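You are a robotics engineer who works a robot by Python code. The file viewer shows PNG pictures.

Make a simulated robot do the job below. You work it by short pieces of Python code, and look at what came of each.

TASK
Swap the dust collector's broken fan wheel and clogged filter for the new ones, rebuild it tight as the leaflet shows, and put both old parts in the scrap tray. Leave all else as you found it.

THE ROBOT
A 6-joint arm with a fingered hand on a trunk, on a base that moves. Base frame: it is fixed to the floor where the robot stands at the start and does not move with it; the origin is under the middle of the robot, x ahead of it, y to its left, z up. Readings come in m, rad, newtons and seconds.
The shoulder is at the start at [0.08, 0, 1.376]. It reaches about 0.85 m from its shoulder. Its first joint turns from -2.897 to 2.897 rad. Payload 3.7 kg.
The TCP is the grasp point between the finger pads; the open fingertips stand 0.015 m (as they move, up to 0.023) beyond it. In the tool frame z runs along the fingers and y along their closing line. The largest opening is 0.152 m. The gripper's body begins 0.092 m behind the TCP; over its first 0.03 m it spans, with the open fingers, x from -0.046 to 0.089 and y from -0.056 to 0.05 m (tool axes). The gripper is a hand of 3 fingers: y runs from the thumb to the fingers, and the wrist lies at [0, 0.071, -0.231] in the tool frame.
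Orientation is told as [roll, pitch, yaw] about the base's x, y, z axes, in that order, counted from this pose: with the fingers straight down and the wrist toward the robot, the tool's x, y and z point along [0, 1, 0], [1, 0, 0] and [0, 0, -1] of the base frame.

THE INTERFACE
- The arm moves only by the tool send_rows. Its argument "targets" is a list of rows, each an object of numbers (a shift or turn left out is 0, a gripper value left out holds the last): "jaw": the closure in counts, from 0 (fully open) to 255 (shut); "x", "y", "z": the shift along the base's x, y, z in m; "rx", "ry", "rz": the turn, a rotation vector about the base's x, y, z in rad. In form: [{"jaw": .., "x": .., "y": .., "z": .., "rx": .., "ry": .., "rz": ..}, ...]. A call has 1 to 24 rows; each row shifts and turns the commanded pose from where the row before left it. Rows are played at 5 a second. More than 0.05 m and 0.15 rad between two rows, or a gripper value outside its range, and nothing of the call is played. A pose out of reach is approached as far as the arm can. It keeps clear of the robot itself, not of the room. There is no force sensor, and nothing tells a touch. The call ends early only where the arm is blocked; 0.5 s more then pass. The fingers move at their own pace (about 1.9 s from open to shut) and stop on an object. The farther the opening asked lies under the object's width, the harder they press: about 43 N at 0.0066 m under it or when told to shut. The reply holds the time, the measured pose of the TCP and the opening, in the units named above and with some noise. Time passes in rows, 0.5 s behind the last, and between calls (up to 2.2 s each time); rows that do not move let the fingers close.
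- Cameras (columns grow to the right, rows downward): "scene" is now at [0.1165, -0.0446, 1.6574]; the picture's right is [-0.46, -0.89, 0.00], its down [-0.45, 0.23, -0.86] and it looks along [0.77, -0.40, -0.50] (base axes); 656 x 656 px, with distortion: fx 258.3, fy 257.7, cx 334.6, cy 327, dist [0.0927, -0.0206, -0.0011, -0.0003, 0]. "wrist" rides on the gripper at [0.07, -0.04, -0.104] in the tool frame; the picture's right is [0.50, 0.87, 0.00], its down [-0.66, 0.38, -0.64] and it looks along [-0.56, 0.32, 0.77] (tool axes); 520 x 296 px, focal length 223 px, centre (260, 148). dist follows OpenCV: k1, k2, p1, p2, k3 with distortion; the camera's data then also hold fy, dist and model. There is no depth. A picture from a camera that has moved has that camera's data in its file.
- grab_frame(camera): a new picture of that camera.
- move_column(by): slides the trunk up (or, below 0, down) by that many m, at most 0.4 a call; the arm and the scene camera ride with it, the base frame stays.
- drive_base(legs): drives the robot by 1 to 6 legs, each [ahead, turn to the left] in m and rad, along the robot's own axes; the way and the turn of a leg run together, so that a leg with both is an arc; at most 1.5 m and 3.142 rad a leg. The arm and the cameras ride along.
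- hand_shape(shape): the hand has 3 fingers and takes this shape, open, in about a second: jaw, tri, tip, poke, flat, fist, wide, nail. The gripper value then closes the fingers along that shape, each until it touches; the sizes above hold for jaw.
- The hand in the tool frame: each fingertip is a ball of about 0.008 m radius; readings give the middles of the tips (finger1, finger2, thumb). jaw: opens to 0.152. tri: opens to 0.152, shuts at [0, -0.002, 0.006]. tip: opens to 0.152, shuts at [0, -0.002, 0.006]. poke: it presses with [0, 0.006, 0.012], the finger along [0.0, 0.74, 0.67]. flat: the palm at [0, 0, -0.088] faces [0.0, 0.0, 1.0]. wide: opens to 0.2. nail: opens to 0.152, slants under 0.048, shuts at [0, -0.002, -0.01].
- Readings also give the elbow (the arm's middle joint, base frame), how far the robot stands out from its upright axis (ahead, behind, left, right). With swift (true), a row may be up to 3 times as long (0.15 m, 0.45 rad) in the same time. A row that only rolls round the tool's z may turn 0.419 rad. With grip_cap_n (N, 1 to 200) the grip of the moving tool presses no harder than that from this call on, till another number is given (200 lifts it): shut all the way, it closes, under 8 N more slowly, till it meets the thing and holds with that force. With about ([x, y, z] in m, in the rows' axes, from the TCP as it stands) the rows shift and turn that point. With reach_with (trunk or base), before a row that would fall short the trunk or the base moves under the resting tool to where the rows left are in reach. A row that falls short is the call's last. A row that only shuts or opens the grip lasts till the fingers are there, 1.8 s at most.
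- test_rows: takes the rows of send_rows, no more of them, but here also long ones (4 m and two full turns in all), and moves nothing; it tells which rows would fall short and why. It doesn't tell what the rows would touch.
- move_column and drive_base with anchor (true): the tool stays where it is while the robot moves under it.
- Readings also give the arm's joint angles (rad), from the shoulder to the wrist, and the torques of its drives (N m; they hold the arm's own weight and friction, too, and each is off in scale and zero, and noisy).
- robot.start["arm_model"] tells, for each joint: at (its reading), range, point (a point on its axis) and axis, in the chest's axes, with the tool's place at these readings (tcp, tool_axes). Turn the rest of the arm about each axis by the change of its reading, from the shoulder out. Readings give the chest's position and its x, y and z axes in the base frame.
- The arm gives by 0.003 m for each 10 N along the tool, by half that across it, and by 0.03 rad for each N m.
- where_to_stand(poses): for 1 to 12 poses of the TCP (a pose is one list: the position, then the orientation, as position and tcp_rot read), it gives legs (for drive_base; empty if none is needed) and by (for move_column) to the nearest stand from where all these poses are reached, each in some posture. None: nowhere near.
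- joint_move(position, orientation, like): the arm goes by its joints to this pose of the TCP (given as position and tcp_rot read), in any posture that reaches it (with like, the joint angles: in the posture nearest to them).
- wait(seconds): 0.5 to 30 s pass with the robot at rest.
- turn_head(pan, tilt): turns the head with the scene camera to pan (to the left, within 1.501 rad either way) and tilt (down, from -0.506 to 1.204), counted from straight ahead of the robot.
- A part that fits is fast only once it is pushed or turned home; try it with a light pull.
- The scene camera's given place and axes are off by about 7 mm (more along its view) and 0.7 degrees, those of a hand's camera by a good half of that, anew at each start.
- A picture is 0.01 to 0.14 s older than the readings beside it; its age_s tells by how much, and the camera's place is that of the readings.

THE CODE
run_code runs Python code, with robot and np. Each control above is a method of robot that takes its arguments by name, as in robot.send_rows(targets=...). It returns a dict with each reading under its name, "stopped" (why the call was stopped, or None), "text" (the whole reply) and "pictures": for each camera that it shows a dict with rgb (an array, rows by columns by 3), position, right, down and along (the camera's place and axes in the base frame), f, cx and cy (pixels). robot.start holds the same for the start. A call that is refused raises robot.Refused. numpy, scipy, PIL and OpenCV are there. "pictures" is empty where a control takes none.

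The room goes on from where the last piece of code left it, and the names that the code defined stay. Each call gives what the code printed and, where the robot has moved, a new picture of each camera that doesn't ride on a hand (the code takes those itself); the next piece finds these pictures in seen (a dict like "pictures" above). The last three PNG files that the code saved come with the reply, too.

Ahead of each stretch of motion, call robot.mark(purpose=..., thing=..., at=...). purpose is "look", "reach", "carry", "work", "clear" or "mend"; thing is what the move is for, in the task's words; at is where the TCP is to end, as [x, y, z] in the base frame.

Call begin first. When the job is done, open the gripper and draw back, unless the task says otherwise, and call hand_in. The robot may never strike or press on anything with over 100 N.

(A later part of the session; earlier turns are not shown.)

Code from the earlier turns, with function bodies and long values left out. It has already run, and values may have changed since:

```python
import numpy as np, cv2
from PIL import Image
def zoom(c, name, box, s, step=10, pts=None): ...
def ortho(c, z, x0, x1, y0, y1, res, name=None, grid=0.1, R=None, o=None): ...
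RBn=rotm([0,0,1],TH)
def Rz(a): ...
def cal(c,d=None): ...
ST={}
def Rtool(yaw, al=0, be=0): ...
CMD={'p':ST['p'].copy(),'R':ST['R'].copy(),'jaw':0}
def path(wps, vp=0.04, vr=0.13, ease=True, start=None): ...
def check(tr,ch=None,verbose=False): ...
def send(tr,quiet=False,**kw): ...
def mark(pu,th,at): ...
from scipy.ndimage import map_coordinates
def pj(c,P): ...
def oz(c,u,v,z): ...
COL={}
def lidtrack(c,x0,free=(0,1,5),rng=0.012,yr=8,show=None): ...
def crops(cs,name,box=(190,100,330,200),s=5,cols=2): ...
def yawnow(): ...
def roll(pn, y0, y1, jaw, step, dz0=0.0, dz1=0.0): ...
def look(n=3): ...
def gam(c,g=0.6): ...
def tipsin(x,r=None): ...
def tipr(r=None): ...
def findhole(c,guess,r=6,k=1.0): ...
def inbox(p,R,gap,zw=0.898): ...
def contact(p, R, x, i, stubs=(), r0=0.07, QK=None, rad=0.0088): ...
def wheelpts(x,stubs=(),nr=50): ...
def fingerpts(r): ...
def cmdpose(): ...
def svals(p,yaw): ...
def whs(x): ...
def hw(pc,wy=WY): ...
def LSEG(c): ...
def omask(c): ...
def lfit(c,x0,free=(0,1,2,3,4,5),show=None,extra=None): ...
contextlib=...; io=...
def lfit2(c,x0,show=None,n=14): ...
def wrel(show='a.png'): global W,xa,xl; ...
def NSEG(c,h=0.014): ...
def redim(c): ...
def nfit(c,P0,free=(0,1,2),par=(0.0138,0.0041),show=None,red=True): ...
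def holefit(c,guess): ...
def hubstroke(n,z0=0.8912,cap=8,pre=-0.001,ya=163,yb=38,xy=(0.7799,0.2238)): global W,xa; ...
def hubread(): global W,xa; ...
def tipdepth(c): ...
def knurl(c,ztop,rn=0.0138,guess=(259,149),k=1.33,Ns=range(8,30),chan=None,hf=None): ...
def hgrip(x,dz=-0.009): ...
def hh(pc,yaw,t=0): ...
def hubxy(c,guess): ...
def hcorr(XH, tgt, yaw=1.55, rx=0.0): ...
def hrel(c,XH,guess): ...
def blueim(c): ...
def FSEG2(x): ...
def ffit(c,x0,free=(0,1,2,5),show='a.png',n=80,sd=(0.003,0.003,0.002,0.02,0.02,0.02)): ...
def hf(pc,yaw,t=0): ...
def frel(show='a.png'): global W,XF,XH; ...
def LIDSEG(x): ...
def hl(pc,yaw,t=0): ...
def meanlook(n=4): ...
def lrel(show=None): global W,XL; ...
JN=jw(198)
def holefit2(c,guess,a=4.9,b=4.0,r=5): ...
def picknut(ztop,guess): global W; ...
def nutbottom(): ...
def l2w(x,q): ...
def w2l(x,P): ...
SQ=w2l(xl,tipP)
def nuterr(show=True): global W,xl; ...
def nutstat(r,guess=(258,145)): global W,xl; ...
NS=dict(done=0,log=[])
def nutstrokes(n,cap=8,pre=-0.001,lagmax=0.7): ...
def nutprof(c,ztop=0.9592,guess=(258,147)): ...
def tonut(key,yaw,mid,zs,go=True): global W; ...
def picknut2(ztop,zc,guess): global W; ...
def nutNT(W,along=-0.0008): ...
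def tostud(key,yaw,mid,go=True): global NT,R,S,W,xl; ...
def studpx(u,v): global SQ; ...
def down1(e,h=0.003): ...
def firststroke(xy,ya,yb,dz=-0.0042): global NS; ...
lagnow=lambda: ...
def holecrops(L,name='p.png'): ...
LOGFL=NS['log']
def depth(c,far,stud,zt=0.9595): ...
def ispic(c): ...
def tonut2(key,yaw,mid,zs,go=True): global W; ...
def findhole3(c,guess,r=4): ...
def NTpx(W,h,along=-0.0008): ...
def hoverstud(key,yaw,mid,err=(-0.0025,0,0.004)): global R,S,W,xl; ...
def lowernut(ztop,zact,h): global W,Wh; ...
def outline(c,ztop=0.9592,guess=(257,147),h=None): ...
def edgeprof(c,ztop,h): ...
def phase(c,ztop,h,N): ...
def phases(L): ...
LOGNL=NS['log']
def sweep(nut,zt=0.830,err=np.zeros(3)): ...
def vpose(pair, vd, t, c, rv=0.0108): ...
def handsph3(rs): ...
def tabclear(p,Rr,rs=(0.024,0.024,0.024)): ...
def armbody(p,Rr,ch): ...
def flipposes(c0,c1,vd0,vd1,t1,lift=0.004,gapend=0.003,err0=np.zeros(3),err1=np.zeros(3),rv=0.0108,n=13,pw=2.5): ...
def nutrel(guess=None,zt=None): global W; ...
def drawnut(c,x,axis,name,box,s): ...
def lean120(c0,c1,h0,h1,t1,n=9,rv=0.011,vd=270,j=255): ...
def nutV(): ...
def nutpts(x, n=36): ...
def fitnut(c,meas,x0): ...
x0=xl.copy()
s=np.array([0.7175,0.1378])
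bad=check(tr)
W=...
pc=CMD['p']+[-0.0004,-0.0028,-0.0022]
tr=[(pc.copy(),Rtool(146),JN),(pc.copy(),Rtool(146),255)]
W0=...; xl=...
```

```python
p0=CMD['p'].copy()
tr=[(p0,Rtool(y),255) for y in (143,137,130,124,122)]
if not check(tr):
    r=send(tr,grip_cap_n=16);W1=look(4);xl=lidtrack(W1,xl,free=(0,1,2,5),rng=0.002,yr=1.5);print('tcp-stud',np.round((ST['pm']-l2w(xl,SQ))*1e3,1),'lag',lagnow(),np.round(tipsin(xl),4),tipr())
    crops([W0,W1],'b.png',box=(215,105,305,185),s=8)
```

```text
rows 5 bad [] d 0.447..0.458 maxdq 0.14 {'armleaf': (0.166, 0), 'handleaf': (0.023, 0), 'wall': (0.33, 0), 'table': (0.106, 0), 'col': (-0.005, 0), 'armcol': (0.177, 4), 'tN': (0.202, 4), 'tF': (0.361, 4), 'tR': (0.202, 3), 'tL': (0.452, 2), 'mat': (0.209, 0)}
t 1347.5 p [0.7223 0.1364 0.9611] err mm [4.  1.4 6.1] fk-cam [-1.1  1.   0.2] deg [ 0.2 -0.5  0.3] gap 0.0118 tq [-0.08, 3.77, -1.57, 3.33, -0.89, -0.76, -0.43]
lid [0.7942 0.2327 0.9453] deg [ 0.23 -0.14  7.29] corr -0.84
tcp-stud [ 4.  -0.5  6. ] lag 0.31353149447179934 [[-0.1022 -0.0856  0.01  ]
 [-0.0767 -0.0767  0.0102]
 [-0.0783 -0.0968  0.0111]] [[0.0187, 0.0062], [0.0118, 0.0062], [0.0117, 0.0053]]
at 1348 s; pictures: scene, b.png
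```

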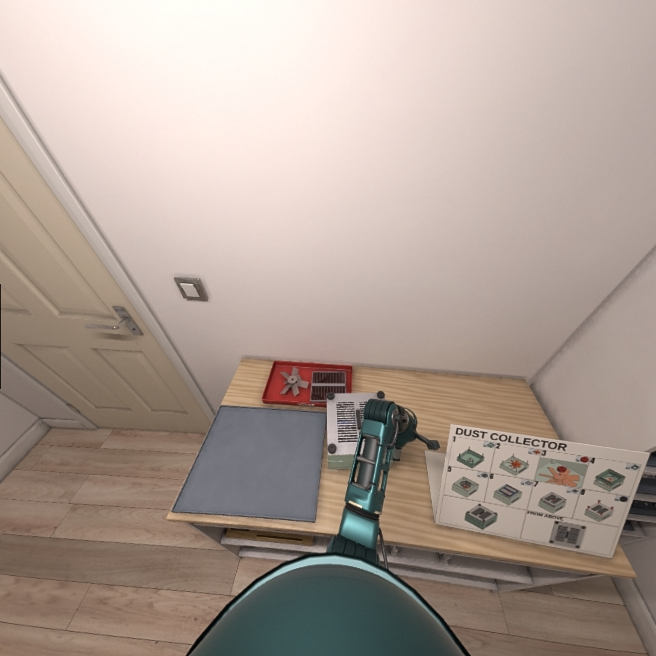

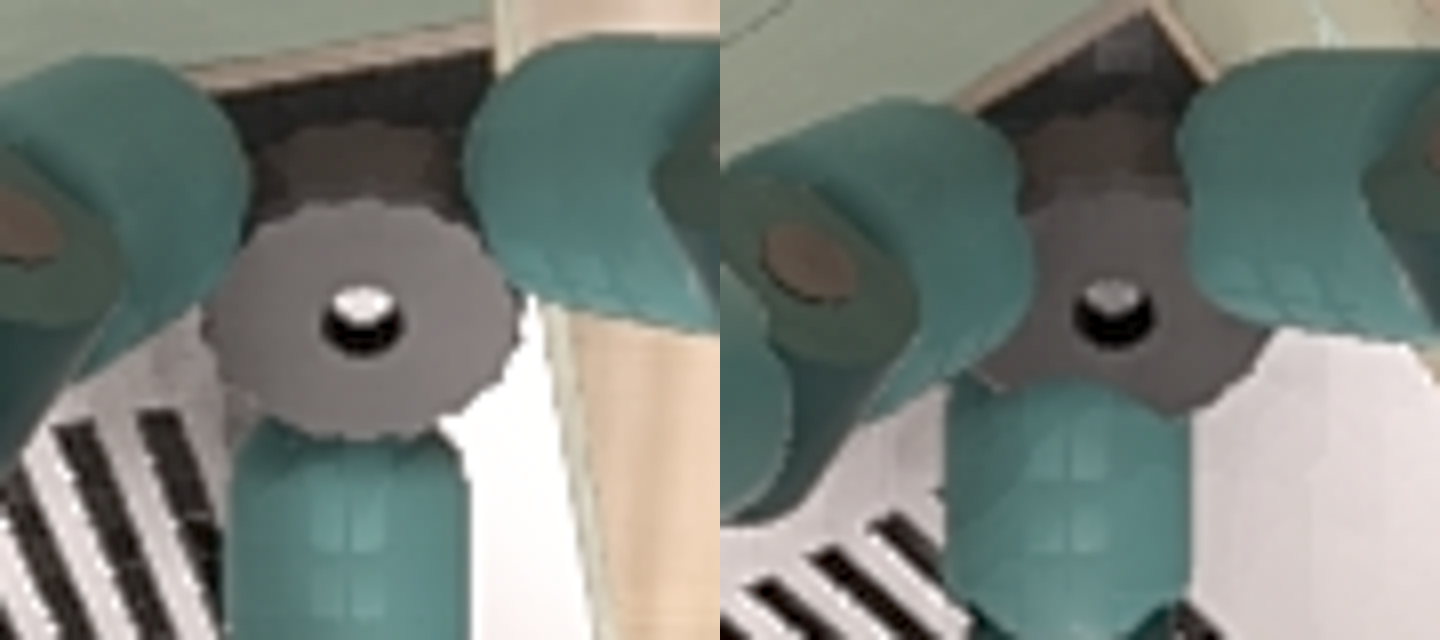

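```python
p0=CMD['p'].copy()+[0.0005,0,0]
tr=[(p0,Rtool(y),255) for y in (119,116,114)]
if not check(tr):
    r=send(tr,grip_cap_n=16);W2=look(4);xl=lidtrack(W2,xl,free=(0,1,2,5),rng=0.002,yr=1.5);print('tcp-stud',np.round((ST['pm']-l2w(xl,SQ))*1e3,1),'lag',lagnow(),np.round(tipsin(xl),4),tipr())
    crops([W1,W2],'b.png',box=(215,105,305,185),s=8)
```

```text
rows 3 bad [] d 0.458..0.462 maxdq 0.05 {'armleaf': (0.176, 0), 'handleaf': (0.043, 0), 'wall': (0.329, 0), 'table': (0.106, 0), 'col': (-0.005, 0), 'armcol': (0.174, 2), 'tN': (0.201, 0), 'tF': (0.357, 2), 'tR': (0.2, 1), 'tL': (0.453, 0), 'mat': (0.212, 0)}
t 1348.4 p [0.722  0.1364 0.9612] err mm [3.2 1.4 6.2] fk-cam [0.7 0.3 0.2] deg [-0.2 -0.6  0.5] gap 0.0114 tq [-0.86, 2.67, -1.55, 3.31, -0.54, -1.02, -0.36]
lid [0.7939 0.2329 0.9451] deg [ 0.23 -0.14  7.28] corr -0.90
tcp-stud [ 4.1 -0.7  6.3] lag 0.5334645197410576 [[-0.1018 -0.0833  0.0102]
 [-0.0766 -0.0792  0.0103]
 [-0.0797 -0.0977  0.0114]] [[0.0187, 0.0062], [0.01, 0.0063], [0.0117, 0.0053]]
at 1348 s; pictures: scene, b.png
```

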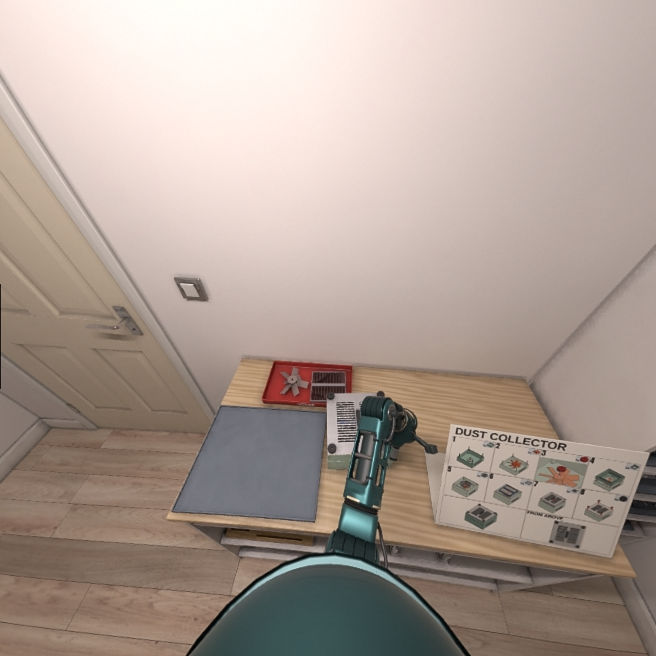

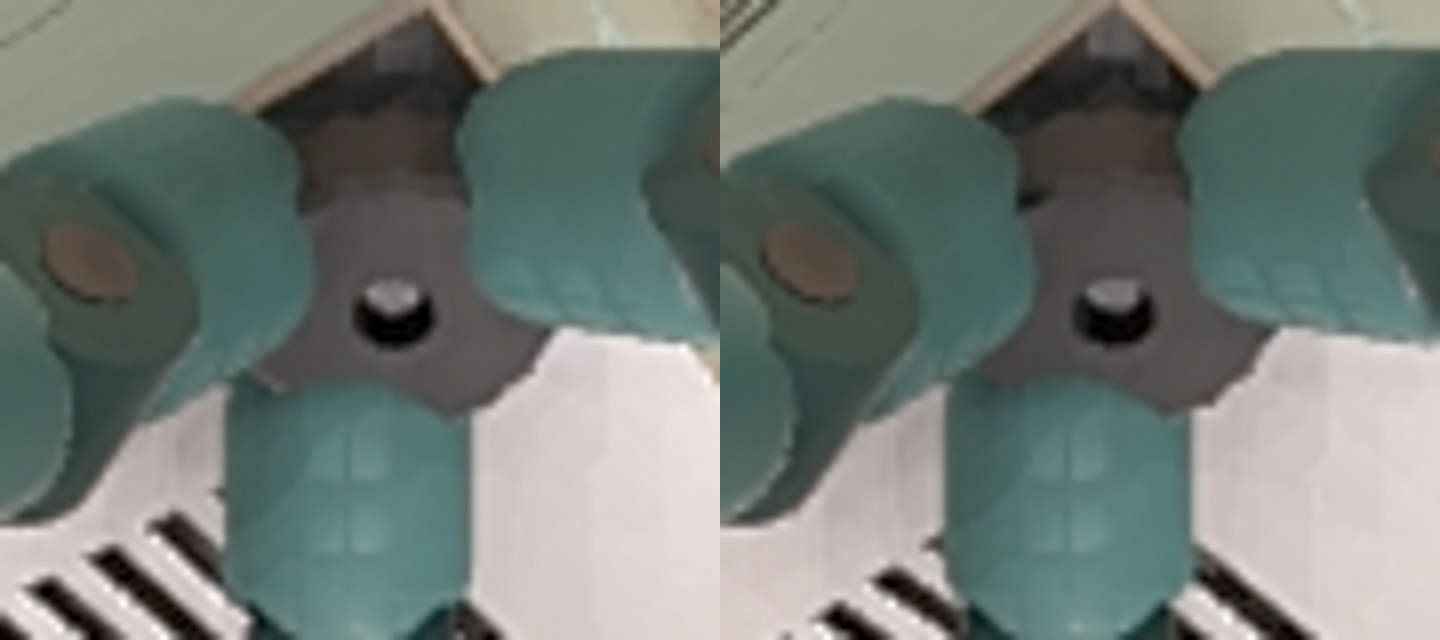

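```python
def nuttop(c,guess=(260,144),z=0.959,half=0.017,res=0.00008):
    h=findhole(c,guess,8);p=oz(c,h[0],h[1],z)
    im=ortho(cal(c),z,p[0]-half,p[0]+half,p[1]-half,p[1]+half,res,R=RBn,o=np.zeros(3))
    return (255*(im/255.)**0.6).astype(np.uint8)
ims=[nuttop(c) for c in (W,W0,W1,W2)];n=min(i.shape[0] for i in ims);m=min(i.shape[1] for i in ims)
ims=[i[:n,:m] for i in ims]
Image.fromarray(np.vstack([np.hstack(ims[:2]),np.hstack(ims[2:])])).save('a.png')
pol=[cv2.warpPolar(i,(n//2,1080),(m/2,n/2),n/2,cv2.WARP_POLAR_LINEAR).transpose(1,0,2)[110:200] for i in ims]
Image.fromarray(np.vstack([cv2.resize(p,None,fx=1.3,fy=2) for p in pol])).save('b.png')
```

```text
at 1348 s; pictures: a.png, b.png
```

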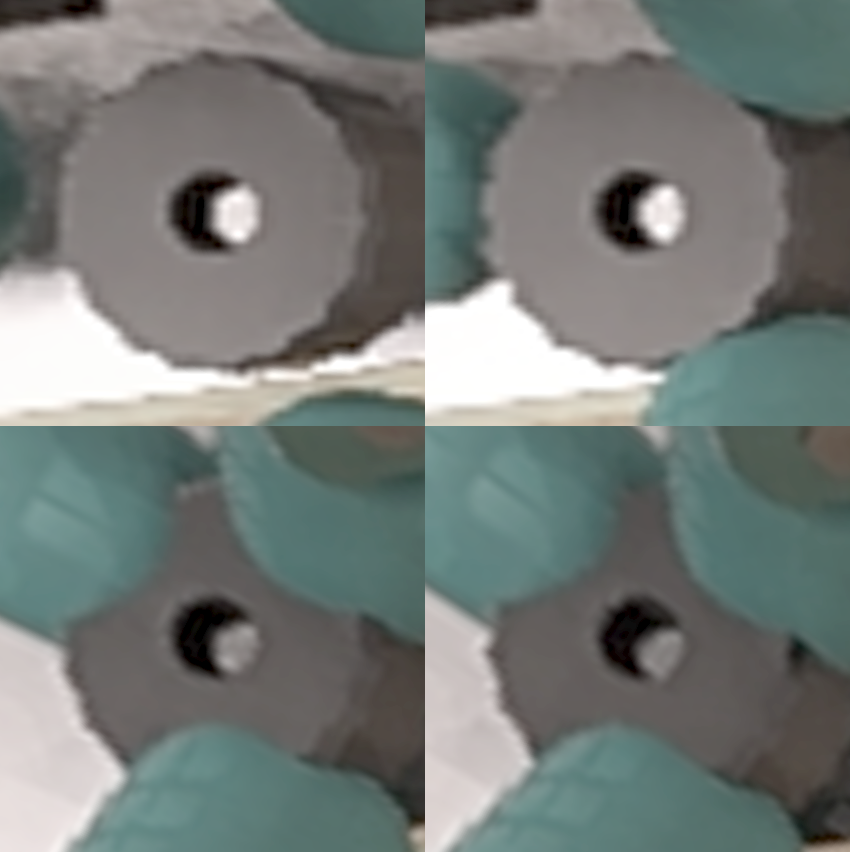

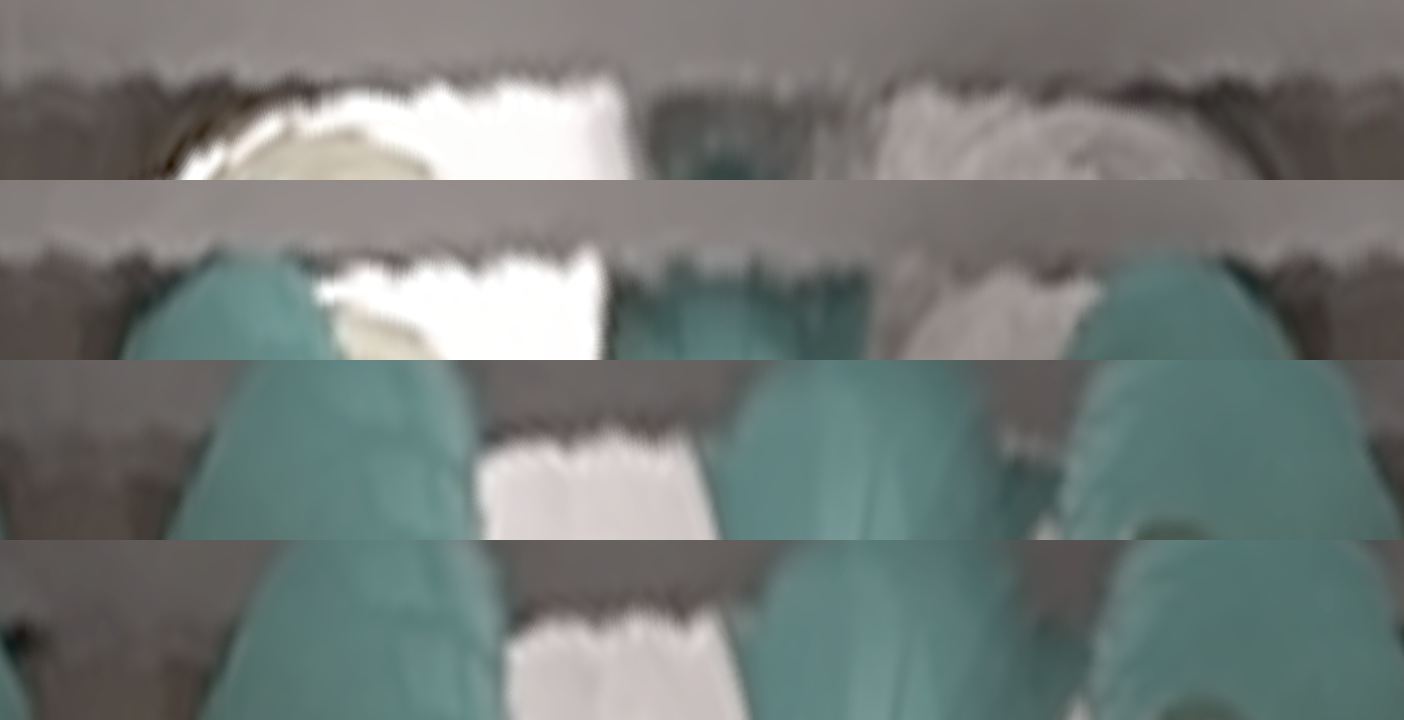

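```python
def teeth(L,name='b.png',z=0.959):
    ims=[nuttop(c,z=z) for c in L];n=min(i.shape[0] for i in ims);m=min(i.shape[1] for i in ims)
    pol=[cv2.warpPolar(i[:n,:m],(n//2,1080),(m/2,n/2),n/2,cv2.WARP_POLAR_LINEAR).transpose(1,0,2)[120:190] for i in ims]
    im=np.vstack([cv2.resize(p,None,fx=4/3,fy=2) for p in pol]).copy()
    for a in range(0,360,20): cv2.line(im,(a*4,0),(a*4,im.shape[0]),(255,255,0),1) if False else [cv2.line(im,(a*4,k*140),(a*4,k*140+14),(255,255,0),1) for k in range(len(L))]
    Image.fromarray(im).save(name)
def turnnut(dys,cap=16):
    global xl,W
    p0=CMD['p'].copy();y0=yawnow();off=np.r_[(ST['pm']-l2w(xl,SQ))[:2],0]
    tr=[(p0-off+Rz(np.radians(d))@off,Rtool(y0+d),255) for d in dys]
    with contextlib.redirect_stdout(io.StringIO()): bad=check(tr)
    if bad: print('bad',bad);return
    r=send(tr,grip_cap_n=cap);W=look(4);xl=lidtrack(W,xl,free=(0,1,2,5),rng=0.002,yr=1.5);print('yaw',round(yawnow()),'tcp-stud',np.round((ST['pm']-l2w(xl,SQ))*1e3,1),'lag %.2f'%lagnow(),np.round(tipsin(xl)[:,2],4),tipr())
    return W
W3=turnnut([-3,-7,-10,-12]);teeth([W0,W1,W2,W3]);crops([W2,W3],'a.png',box=(215,105,305,185),s=8)
```

```text
t 1349.5 p [0.7217 0.1345 0.9606] err mm [3.1 0.3 5.6] fk-cam [-0.5  0.4  0.8] deg [-0.1 -0.4  0.6] gap 0.0113 tq [-0.2, 3.21, -1.54, 3.08, -0.46, -0.81, -0.33]
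lid [0.794  0.2324 0.9444] deg [ 0.23 -0.14  6.92] corr -0.83
yaw 102 tcp-stud [ 4.3 -2.6  6.4] lag 0.60 [0.0104 0.0104 0.0115] [[0.0187, 0.0062], [0.01, 0.0063], [0.0117, 0.0053]]
at 1349 s; pictures: scene, b.png, a.png
```

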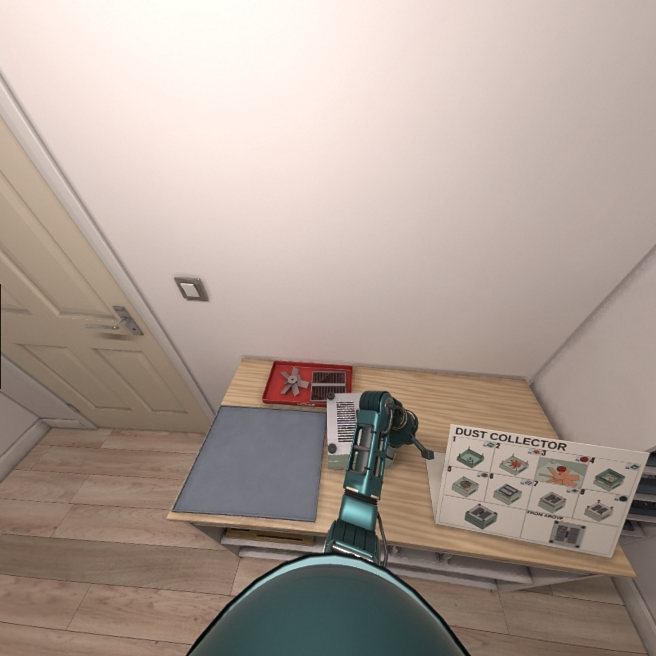

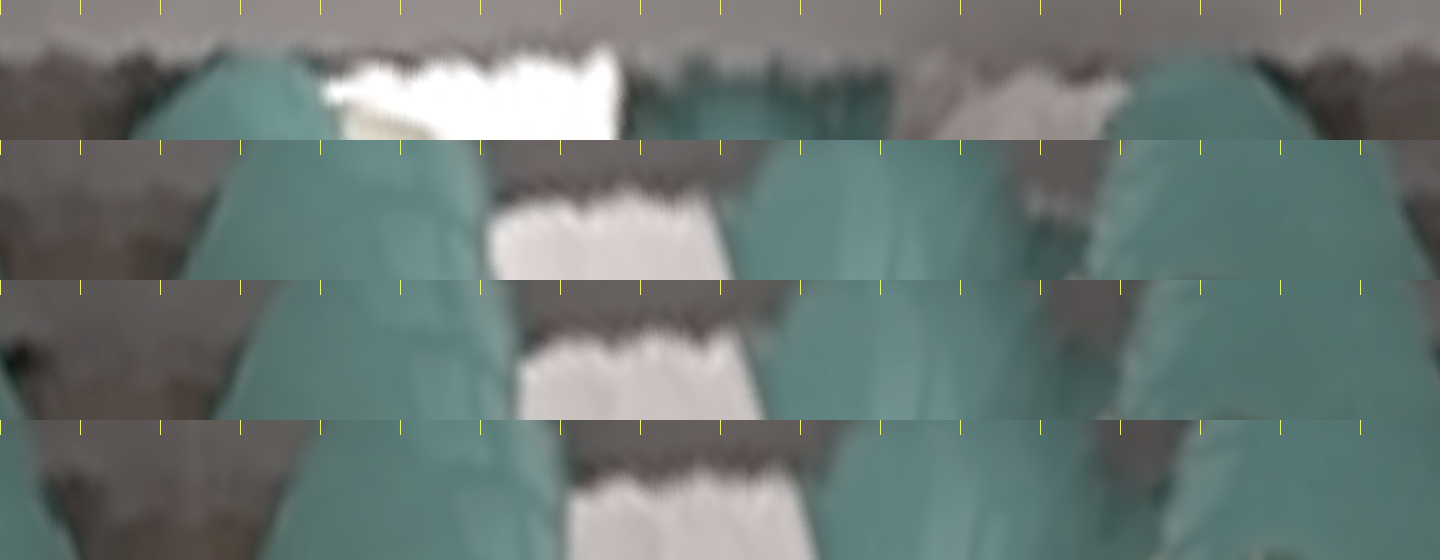

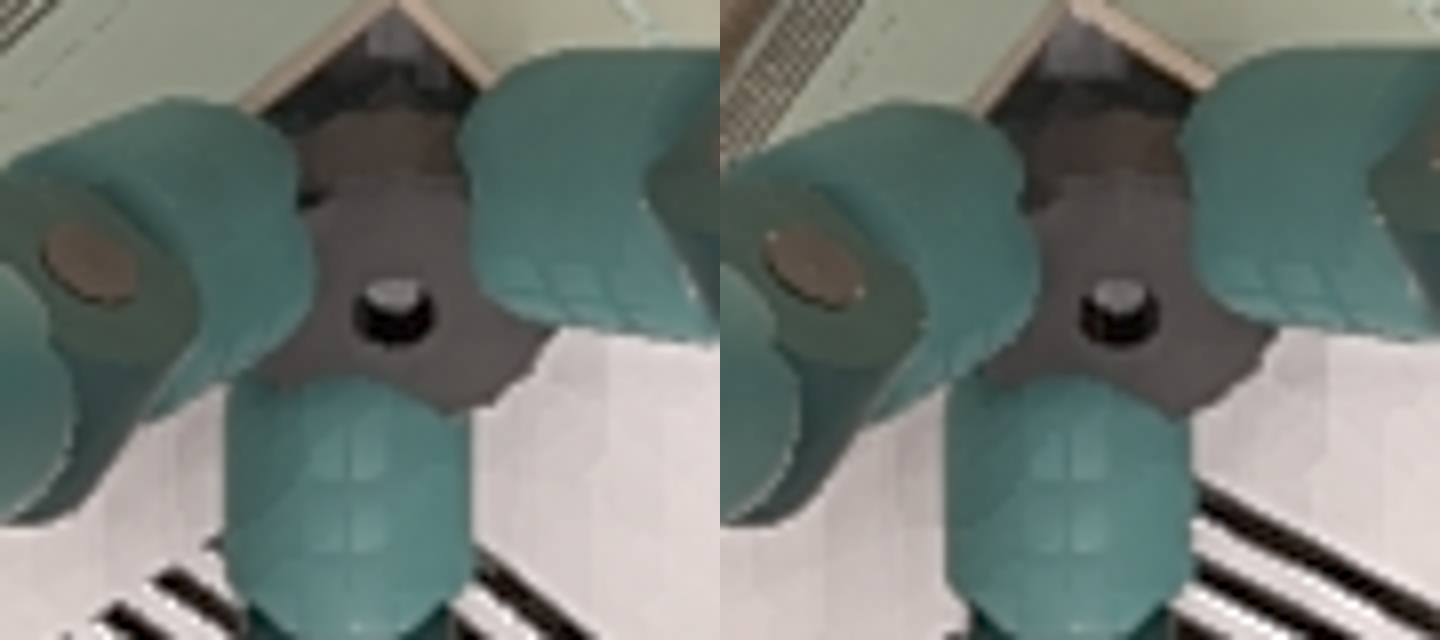

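```python
W4=turnnut([-3,-9,-15,-19,-21]);teeth([W2,W3,W4]);crops([W3,W4],'a.png',box=(215,105,305,185),s=8)
```

```text
t 1350.8 p [0.7206 0.1327 0.9605] err mm [ 3.3 -0.1  5.5] fk-cam [-1.9  0.7  0.4] deg [-0.3 -0.4  0.5] gap 0.0114 tq [-0.42, 2.76, -1.92, 2.4, -0.27, -1.14, -0.32]
lid [0.7937 0.2331 0.9451] deg [ 0.23 -0.14  7.25] corr -0.76
yaw 81 tcp-stud [ 3.  -4.7  5.6] lag 0.55 [0.0096 0.0104 0.0108] [[0.0187, 0.0062], [0.0116, 0.0056], [0.0117, 0.0053]]
at 1351 s; pictures: scene, b.png, a.png
```

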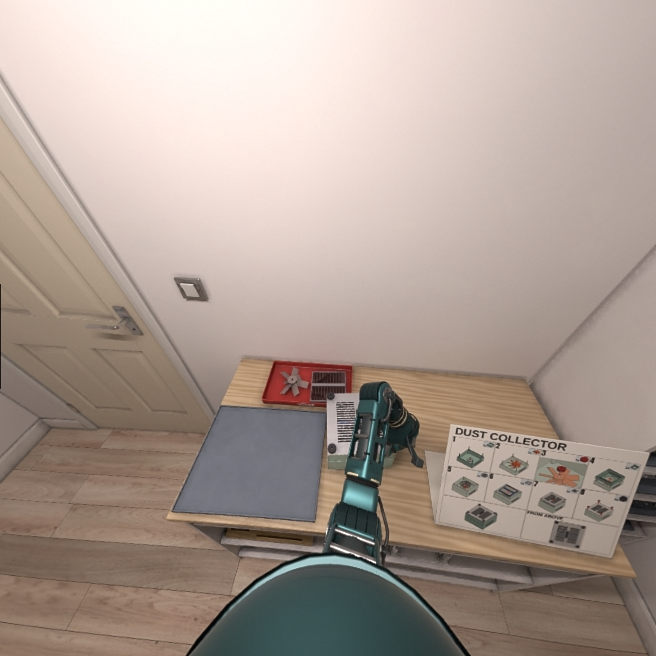

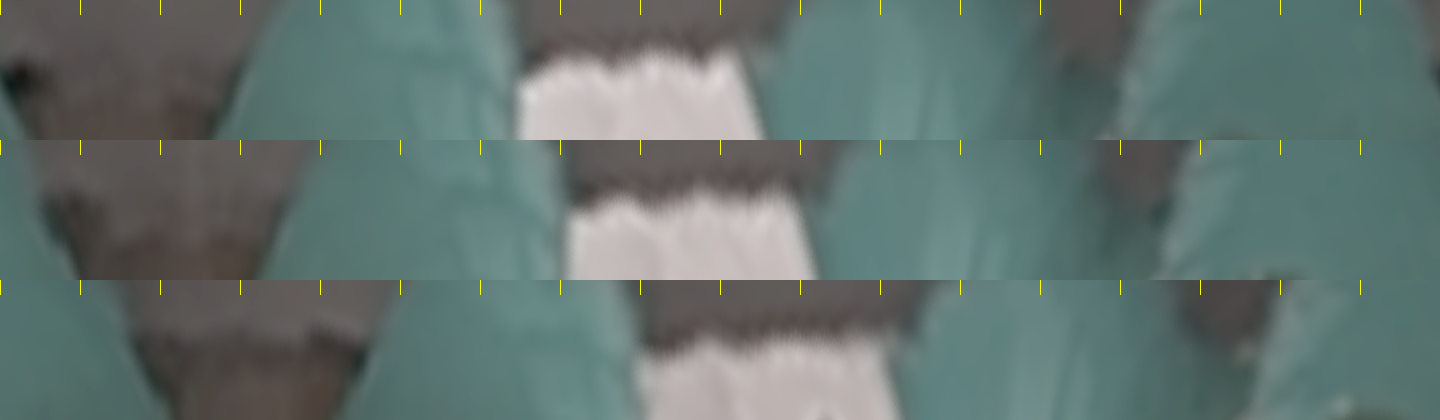

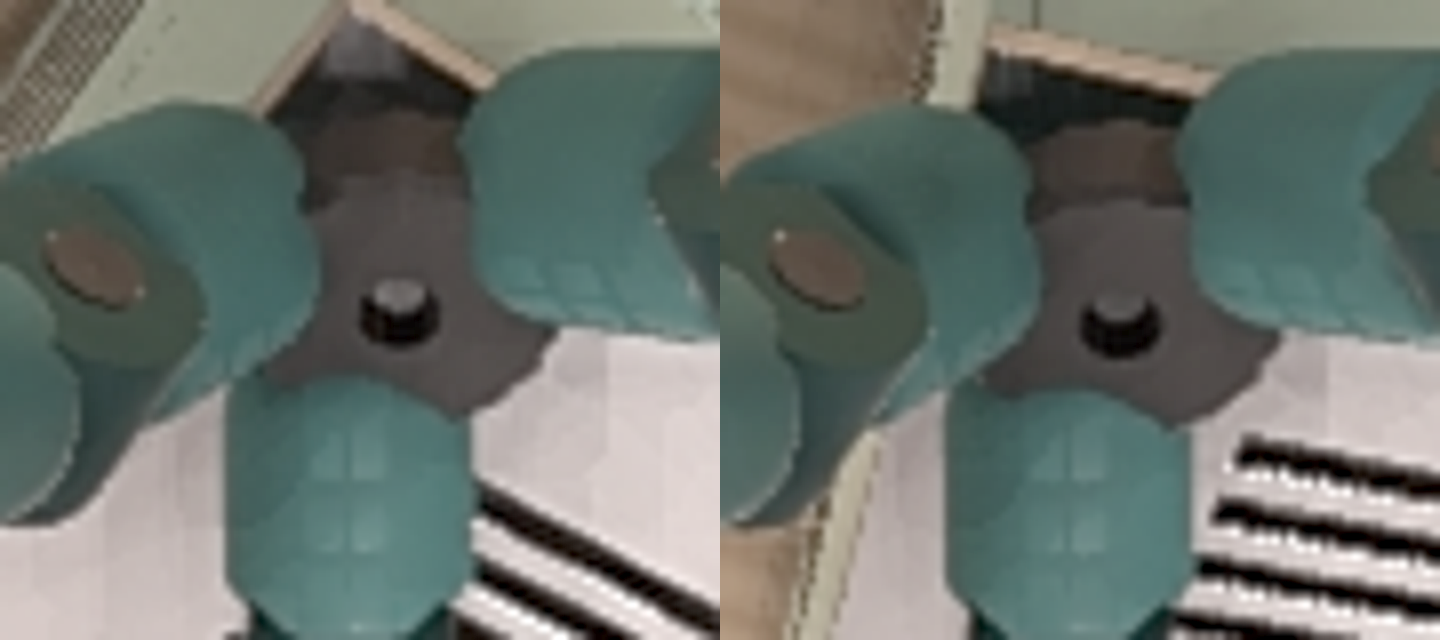

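```python
def turnnut(dys,cap=16,shift=(0,0,0)):
    global xl,W
    p0=CMD['p'].copy();y0=yawnow();off=np.r_[(ST['pm']-l2w(xl,SQ))[:2],0]
    tr=[(p0-off+Rz(np.radians(d))@off+np.array(shift)*min(1,(i+1)/2),Rtool(y0+d),255) for i,d in enumerate(dys)]
    with contextlib.redirect_stdout(io.StringIO()): bad=check(tr)
    if bad: print('bad',bad);return
    r=send(tr,grip_cap_n=cap);W=look(4);xl=lidtrack(W,xl,free=(0,1,2,5),rng=0.002,yr=1.5);print('yaw',round(yawnow()),'tcp-stud',np.round((ST['pm']-l2w(xl,SQ))*1e3,1),'lag %.2f'%lagnow(),np.round(tipsin(xl)[:,2],4),tipr())
    return W
W5=turnnut([-4,-12,-20,-26,-28],shift=(0.002,0,0.0015))
if W5 is not None: teeth([W3,W4,W5]);crops([W4,W5],'a.png',box=(215,105,305,185),s=8)
```

```text
t 1352.2 p [0.7192 0.1307 0.9611] err mm [ 2.3 -1.2  4.6] fk-cam [ 0.1  0.8 -0.5] deg [-0.2 -0.3  0.2] gap 0.0115 tq [-1.45, 5.26, -1.58, 2.83, 0.38, -0.86, -0.35]
lid [0.7939 0.2326 0.9441] deg [ 0.23 -0.14  7.52] corr -0.82
yaw 53 tcp-stud [ 0.8 -5.8  7.2] lag 0.22 [0.0112 0.013  0.0124] [[0.0187, 0.0062], [0.0116, 0.0046], [0.0098, 0.0052]]
at 1352 s; pictures: scene, b.png, a.png
```

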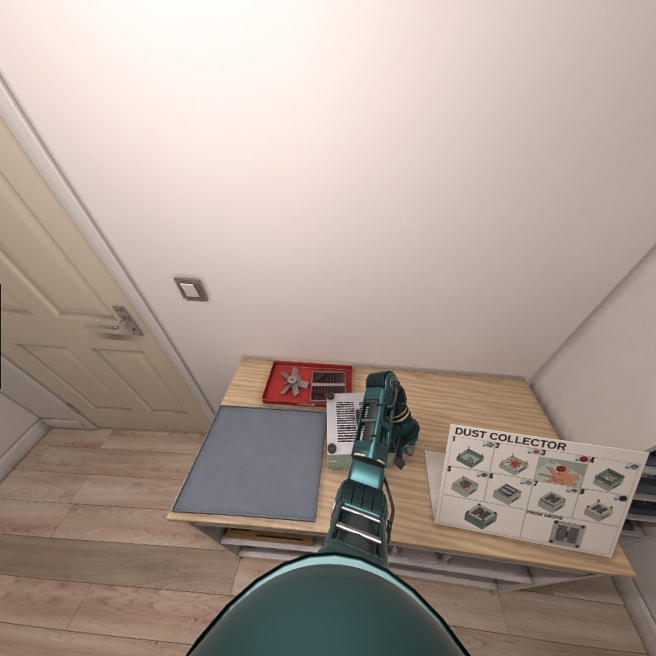

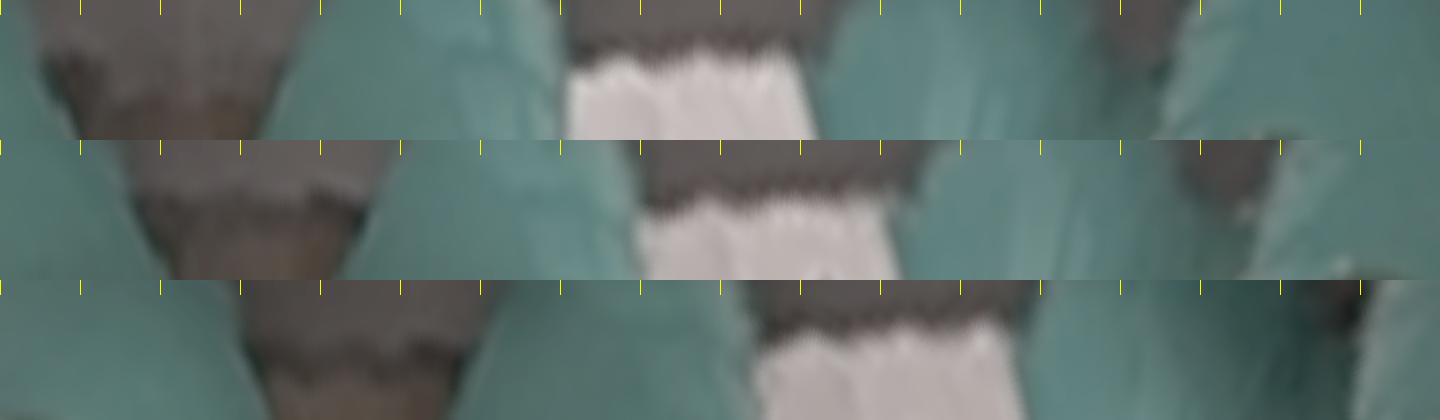

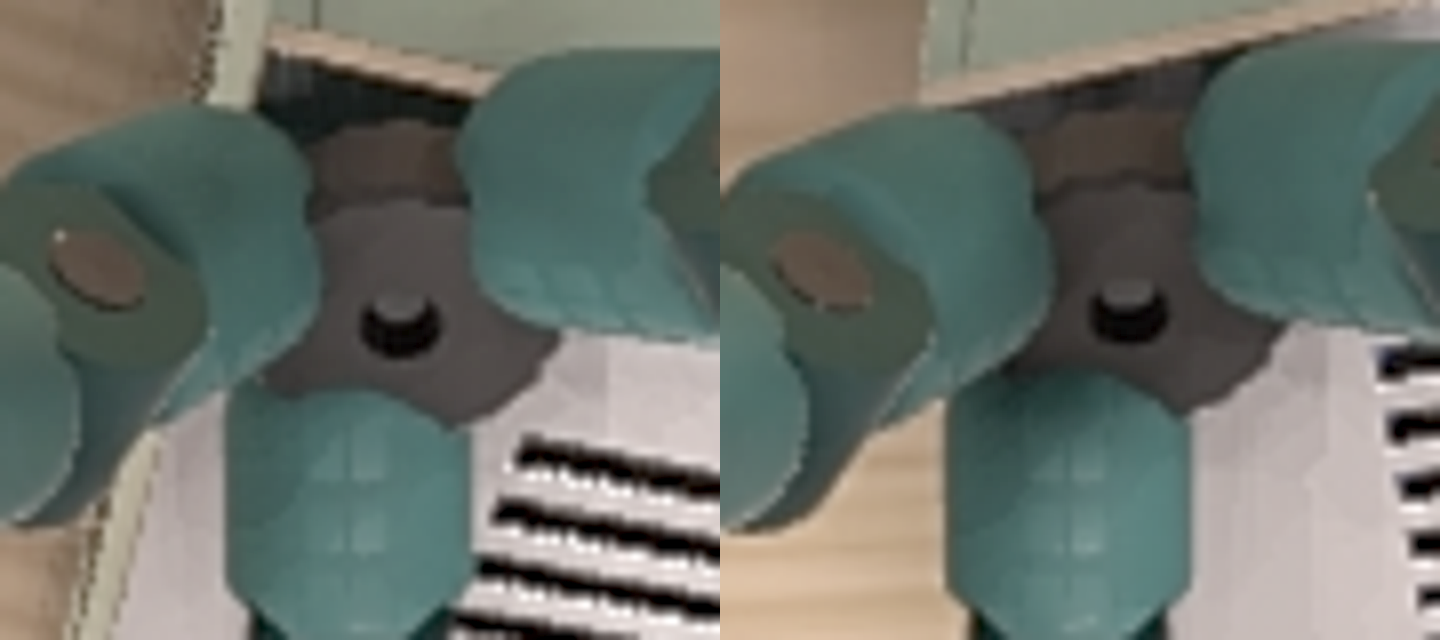

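```python
print(len(NS['log']))
holecrops(NS['log'][-10:-2]+[W0,W2,W4,W5],'p.png')
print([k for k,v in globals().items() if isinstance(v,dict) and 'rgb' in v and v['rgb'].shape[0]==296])
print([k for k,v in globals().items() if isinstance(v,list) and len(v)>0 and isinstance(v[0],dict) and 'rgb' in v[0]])
```

```text
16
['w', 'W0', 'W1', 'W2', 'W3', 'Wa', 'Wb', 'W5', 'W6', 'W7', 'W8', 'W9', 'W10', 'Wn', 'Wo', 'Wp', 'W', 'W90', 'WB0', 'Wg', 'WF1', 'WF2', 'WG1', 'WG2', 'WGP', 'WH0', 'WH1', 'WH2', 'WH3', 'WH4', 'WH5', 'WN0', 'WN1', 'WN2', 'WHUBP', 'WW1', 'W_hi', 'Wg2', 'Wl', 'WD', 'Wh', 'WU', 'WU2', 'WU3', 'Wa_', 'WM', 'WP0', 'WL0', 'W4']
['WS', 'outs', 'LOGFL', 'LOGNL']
at 1352 s; pictures: p.png
```

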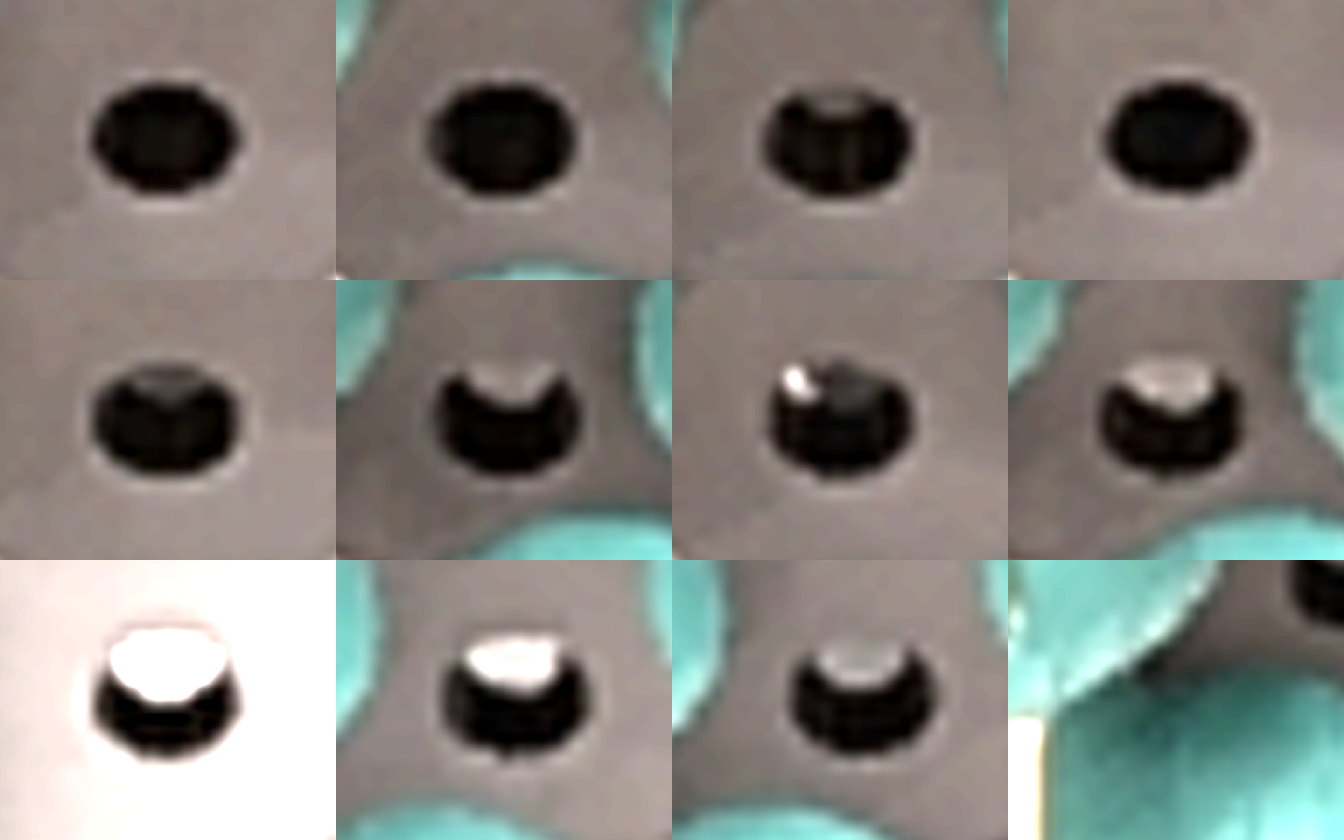

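```python
from scipy.ndimage import gaussian_filter1d
def knurl(c,guess=(260,144),z=0.959,yaw=None,k=1.0,rr=8):
    h=findhole(c,guess,rr,k);p=oz(c,h[0],h[1],z);th=np.radians(np.arange(0,360,1.));rs=np.arange(0.0094,0.0149,0.0002)
    P=np.stack([p[0]+np.outer(np.cos(th),rs),p[1]+np.outer(np.sin(th),rs),np.full((360,len(rs)),z)],-1).reshape(-1,3);uv=pj(c,P)
    I=np.stack([map_coordinates(c['rgb'][...,j].astype(np.float32),[uv[:,1],uv[:,0]],order=3,mode='nearest') for j in range(3)],-1).reshape(360,len(rs),3)
    a=I[:,:4].mean(1);b=I[:,-4:].mean(1);teal=(I[:,:6,1]-I[:,:6,0]).max(1)>8
    a=gaussian_filter1d(a,2,axis=0,mode='wrap');b=gaussian_filter1d(b,2,axis=0,mode='wrap');d=b-a;n=np.linalg.norm(d,axis=1)
    f=np.clip(((I-a[:,None])*d[:,None]).sum(-1)/(n[:,None]**2+1),-.2,1.2);edge=rs[-1]-f.sum(1)*0.0002
    w=np.clip(n/40,0,1)**2*(~teal)*(abs(edge-0.012)<0.0014);w=np.minimum(w,np.minimum(np.roll(w,3),np.roll(w,-3)))
    sm=gaussian_filter1d(edge*w,10,mode='wrap')/(gaussian_filter1d(w,10,mode='wrap')+1e-6);e=np.clip(edge-sm,-4e-4,4e-4)
    Z=(w*e*np.exp(18j*th)).sum()/max(w.sum(),1);ph=(np.degrees(np.angle(Z))/18-np.degrees(xl[5] if yaw is None else yaw))%20
    return round(ph,1),round(abs(Z)*2e3,2),round(w.sum())
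for nm in ['W0','W1','W2','W3','W4','W5']: print(nm,knurl(globals()[nm]))
for i,c in enumerate(NS['log'][:14]): print('NR',(i+1)*90,knurl(c,(258,147),z=0.9625-i*0.00025,yaw=0))
for nm,L in (('NL',LOGNL),('FL',LOGFL)):
    print(nm,[knurl(c,(258,147),z=0.9595,yaw=0) for c in L[-8:]])
```

```text
W0 (np.float64(17.7), np.float64(0.21), 297)
W1 (np.float64(15.0), np.float64(0.1), 94)
W2 (np.float64(9.8), np.float64(0.15), 80)
W3 (np.float64(16.1), np.float64(0.11), 79)
W4 (np.float64(15.8), np.float64(0.19), 86)
W5 (np.float64(8.8), np.float64(0.26), 65)
NR 90 (np.float64(9.9), np.float64(0.03), 221)
NR 180 (np.float64(5.9), np.float64(0.12), 210)
NR 270 (np.float64(18.3), np.float64(0.08), 207)
NR 360 (np.float64(15.4), np.float64(0.09), 192)
NR 450 (np.float64(3.5), np.float64(0.04), 234)
NR 540 (np.float64(17.6), np.float64(0.07), 216)
NR 630 (np.float64(16.7), np.float64(0.12), 232)
NR 720 (np.float64(15.9), np.float64(0.07), 107)
NR 810 (np.float64(12.8), np.float64(0.12), 121)
NR 900 (np.float64(18.0), np.float64(0.05), 232)
NR 990 (np.float64(14.3), np.float64(0.13), 234)
NR 1080 (np.float64(13.7), np.float64(0.22), 66)
NR 1170 (np.float64(2.6), np.float64(0.08), 135)
NR 1260 (np.float64(16.0), np.float64(0.19), 68)
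NL [(np.float64(8.7), np.float64(0.15), 249), (np.float64(7.9), np.float64(0.19), 186), (np.float64(8.2), np.float64(0.11), 224), (np.float64(9.7), np.float64(0.1), 106), (np.float64(7.2), np.float64(0.15), 184), (np.float64(7.4), np.float64(0.14), 106), (np.float64(10.9), np.float64(0.03), 156), (np.float64(14.6), np.float64(0.13), 156)]
FL [(np.float64(18.4), np.float64(0.12), 185), (np.float64(13.2), np.float64(0.06), 237), (np.float64(10.3), np.float64(0.09), 233), (np.float64(11.2), np.float64(0.1), 233), (np.float64(16.5), np.float64(0.25), 105), (np.float64(4.0), np.float64(0.14), 144), (np.float64(11.7), np.float64(0.11), 108), (np.float64(9.4), np.float64(0.31), 72)]
at 1352 s; pictures: none, as the robot has not moved
```

```python
def rollback(s,ya,z,cap=16,close=True):
    global W,xl
    pc=np.r_[s,z];R0=CMD['R'].copy();y0=yawnow()
    tr=[((CMD['p']+pc)/2,R0,JN),(pc,Rtool(y0+4),JN)]+roll(pc-[0,0,0.006],y0+4,ya,JN,0.36)
    if close: tr+=[(pc,Rtool(ya),255)]
    with contextlib.redirect_stdout(io.StringIO()): bad=check(tr)
    if bad: print('bad',bad);return
    r=send(tr,grip_cap_n=cap);W=look(4);xl=lidtrack(W,xl,free=(0,1,2,5),rng=0.002,yr=1.5);print('yaw',round(yawnow()),'tcp-stud',np.round((ST['pm']-l2w(xl,SQ))*1e3,1),'lag %.2f'%lagnow(),np.round(tipsin(xl)[:,2],4),tipr(),'knurl',knurl(W))
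    return W
print(CMD['p'],l2w(xl,SQ))
mark('work','near-right nut',np.r_[0.7182,0.1372,0.956])
W6=rollback(np.array([0.7186,0.1368]),150,0.9565,close=False)
crops([W5,W6],'a.png',box=(215,105,305,185),s=8)
```

```text
[0.71680086 0.13195403 0.9565    ] [0.71834478 0.13650734 0.95392039]
t 1354.3 p [0.7188 0.1381 0.961 ] err mm [0.2 1.3 4.5] fk-cam [ 0.2 -0.5 -0.7] deg [ 0.1 -0.2 -0. ] gap 0.0352 tq [-1.22, 5.67, -1.79, 5.08, -0.28, 0.53, -0.1]
lid [0.7937 0.2333 0.945 ] deg [ 0.23 -0.14  7.13] corr -0.73
yaw 150 tcp-stud [1.3 0.3 6.2] lag -0.04 [0.0105 0.0106 0.0109] [[0.0255, 0.0061], [0.0253, 0.0059], [0.0253, 0.0058]] knurl (np.float64(5.6), np.float64(0.17), 273)
at 1354 s; pictures: scene, a.png
```

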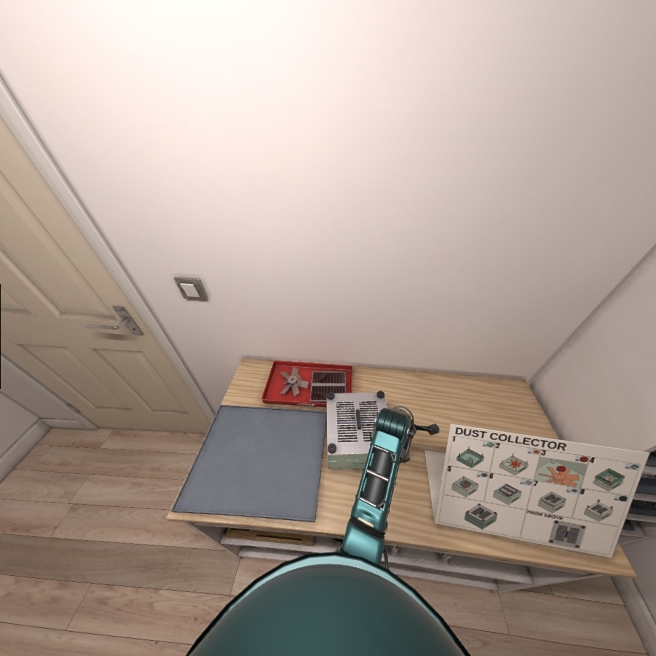

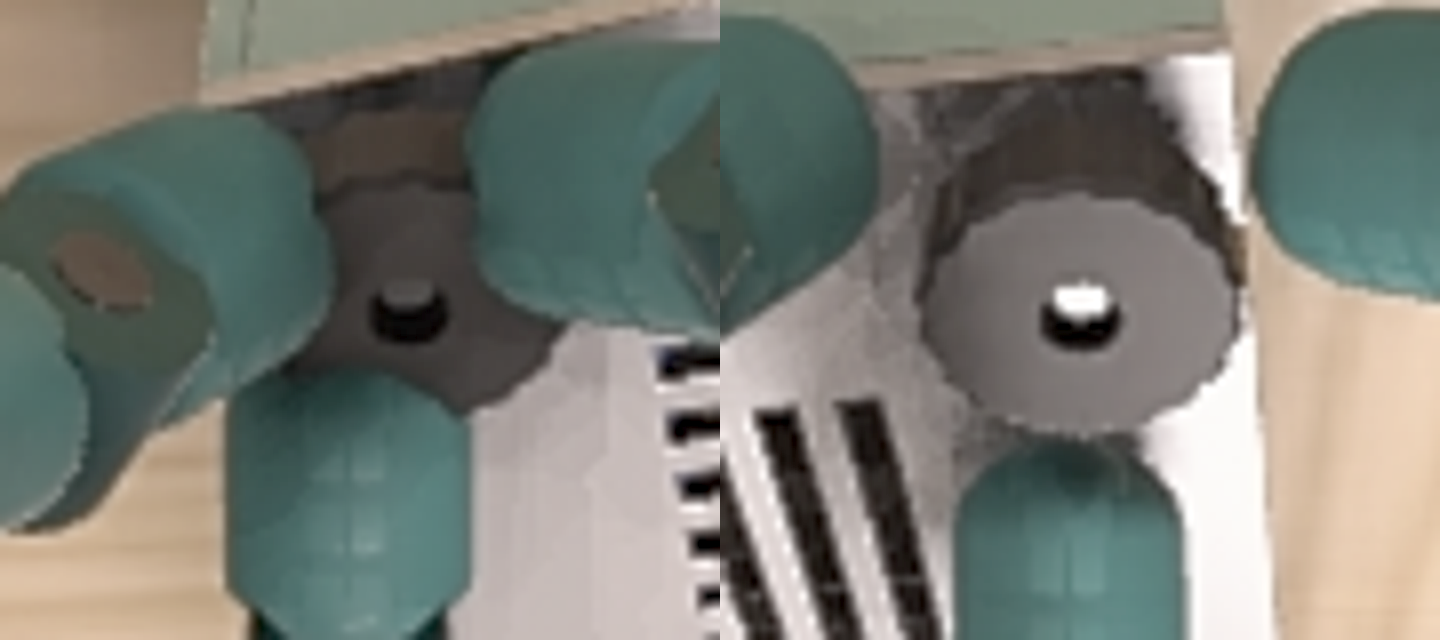

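```python
def gripturn(dys,cap=14,shift=(0,0,0),close=True):
    global xl,W
    p0=CMD['p'].copy()+shift;y0=yawnow()
    tr=([(p0,Rtool(y0),255)] if close else [])+[(p0,Rtool(y0+d),255) for d in dys]
    with contextlib.redirect_stdout(io.StringIO()): bad=check(tr)
    if bad: print('bad',bad);return
    r=send(tr,grip_cap_n=cap);W=look(4);xl=lidtrack(W,xl,free=(0,1,2,5),rng=0.002,yr=1.5);print('yaw',round(yawnow()),'tcp-stud',np.round((ST['pm']-l2w(xl,SQ))*1e3,1),'lag %.2f'%lagnow(),np.round(tipsin(xl)[:,2],4),tipr(),'knurl',knurl(W))
    return W
W7=gripturn([-7,-20,-33,-44,-50],cap=14,shift=(-0.0008,0,0.0015))
teeth([W6,W7]);crops([W6,W7],'a.png',box=(215,105,305,185),s=8)
```

```text
t 1355.9 p [0.7172 0.1389 0.9603] err mm [-0.6  2.1  2.3] fk-cam [ 0.1 -0.1  0.3] deg [-0.  -0.2  0.2] gap 0.0183 tq [-0.15, 8.51, -1.88, 5.45, -1.34, 0.8, 0.26]
lid [0.7937 0.2322 0.9447] deg [ 0.23 -0.14  7.46] corr -0.82
yaw 100 tcp-stud [-0.7  2.8  5.7] lag 0.21 [0.0108 0.0109 0.011 ] [[0.0118, 0.0053], [0.0128, 0.0051], [0.0187, 0.0052]] knurl (np.float64(18.6), np.float64(0.23), 89)
at 1356 s; pictures: scene, b.png, a.png
```

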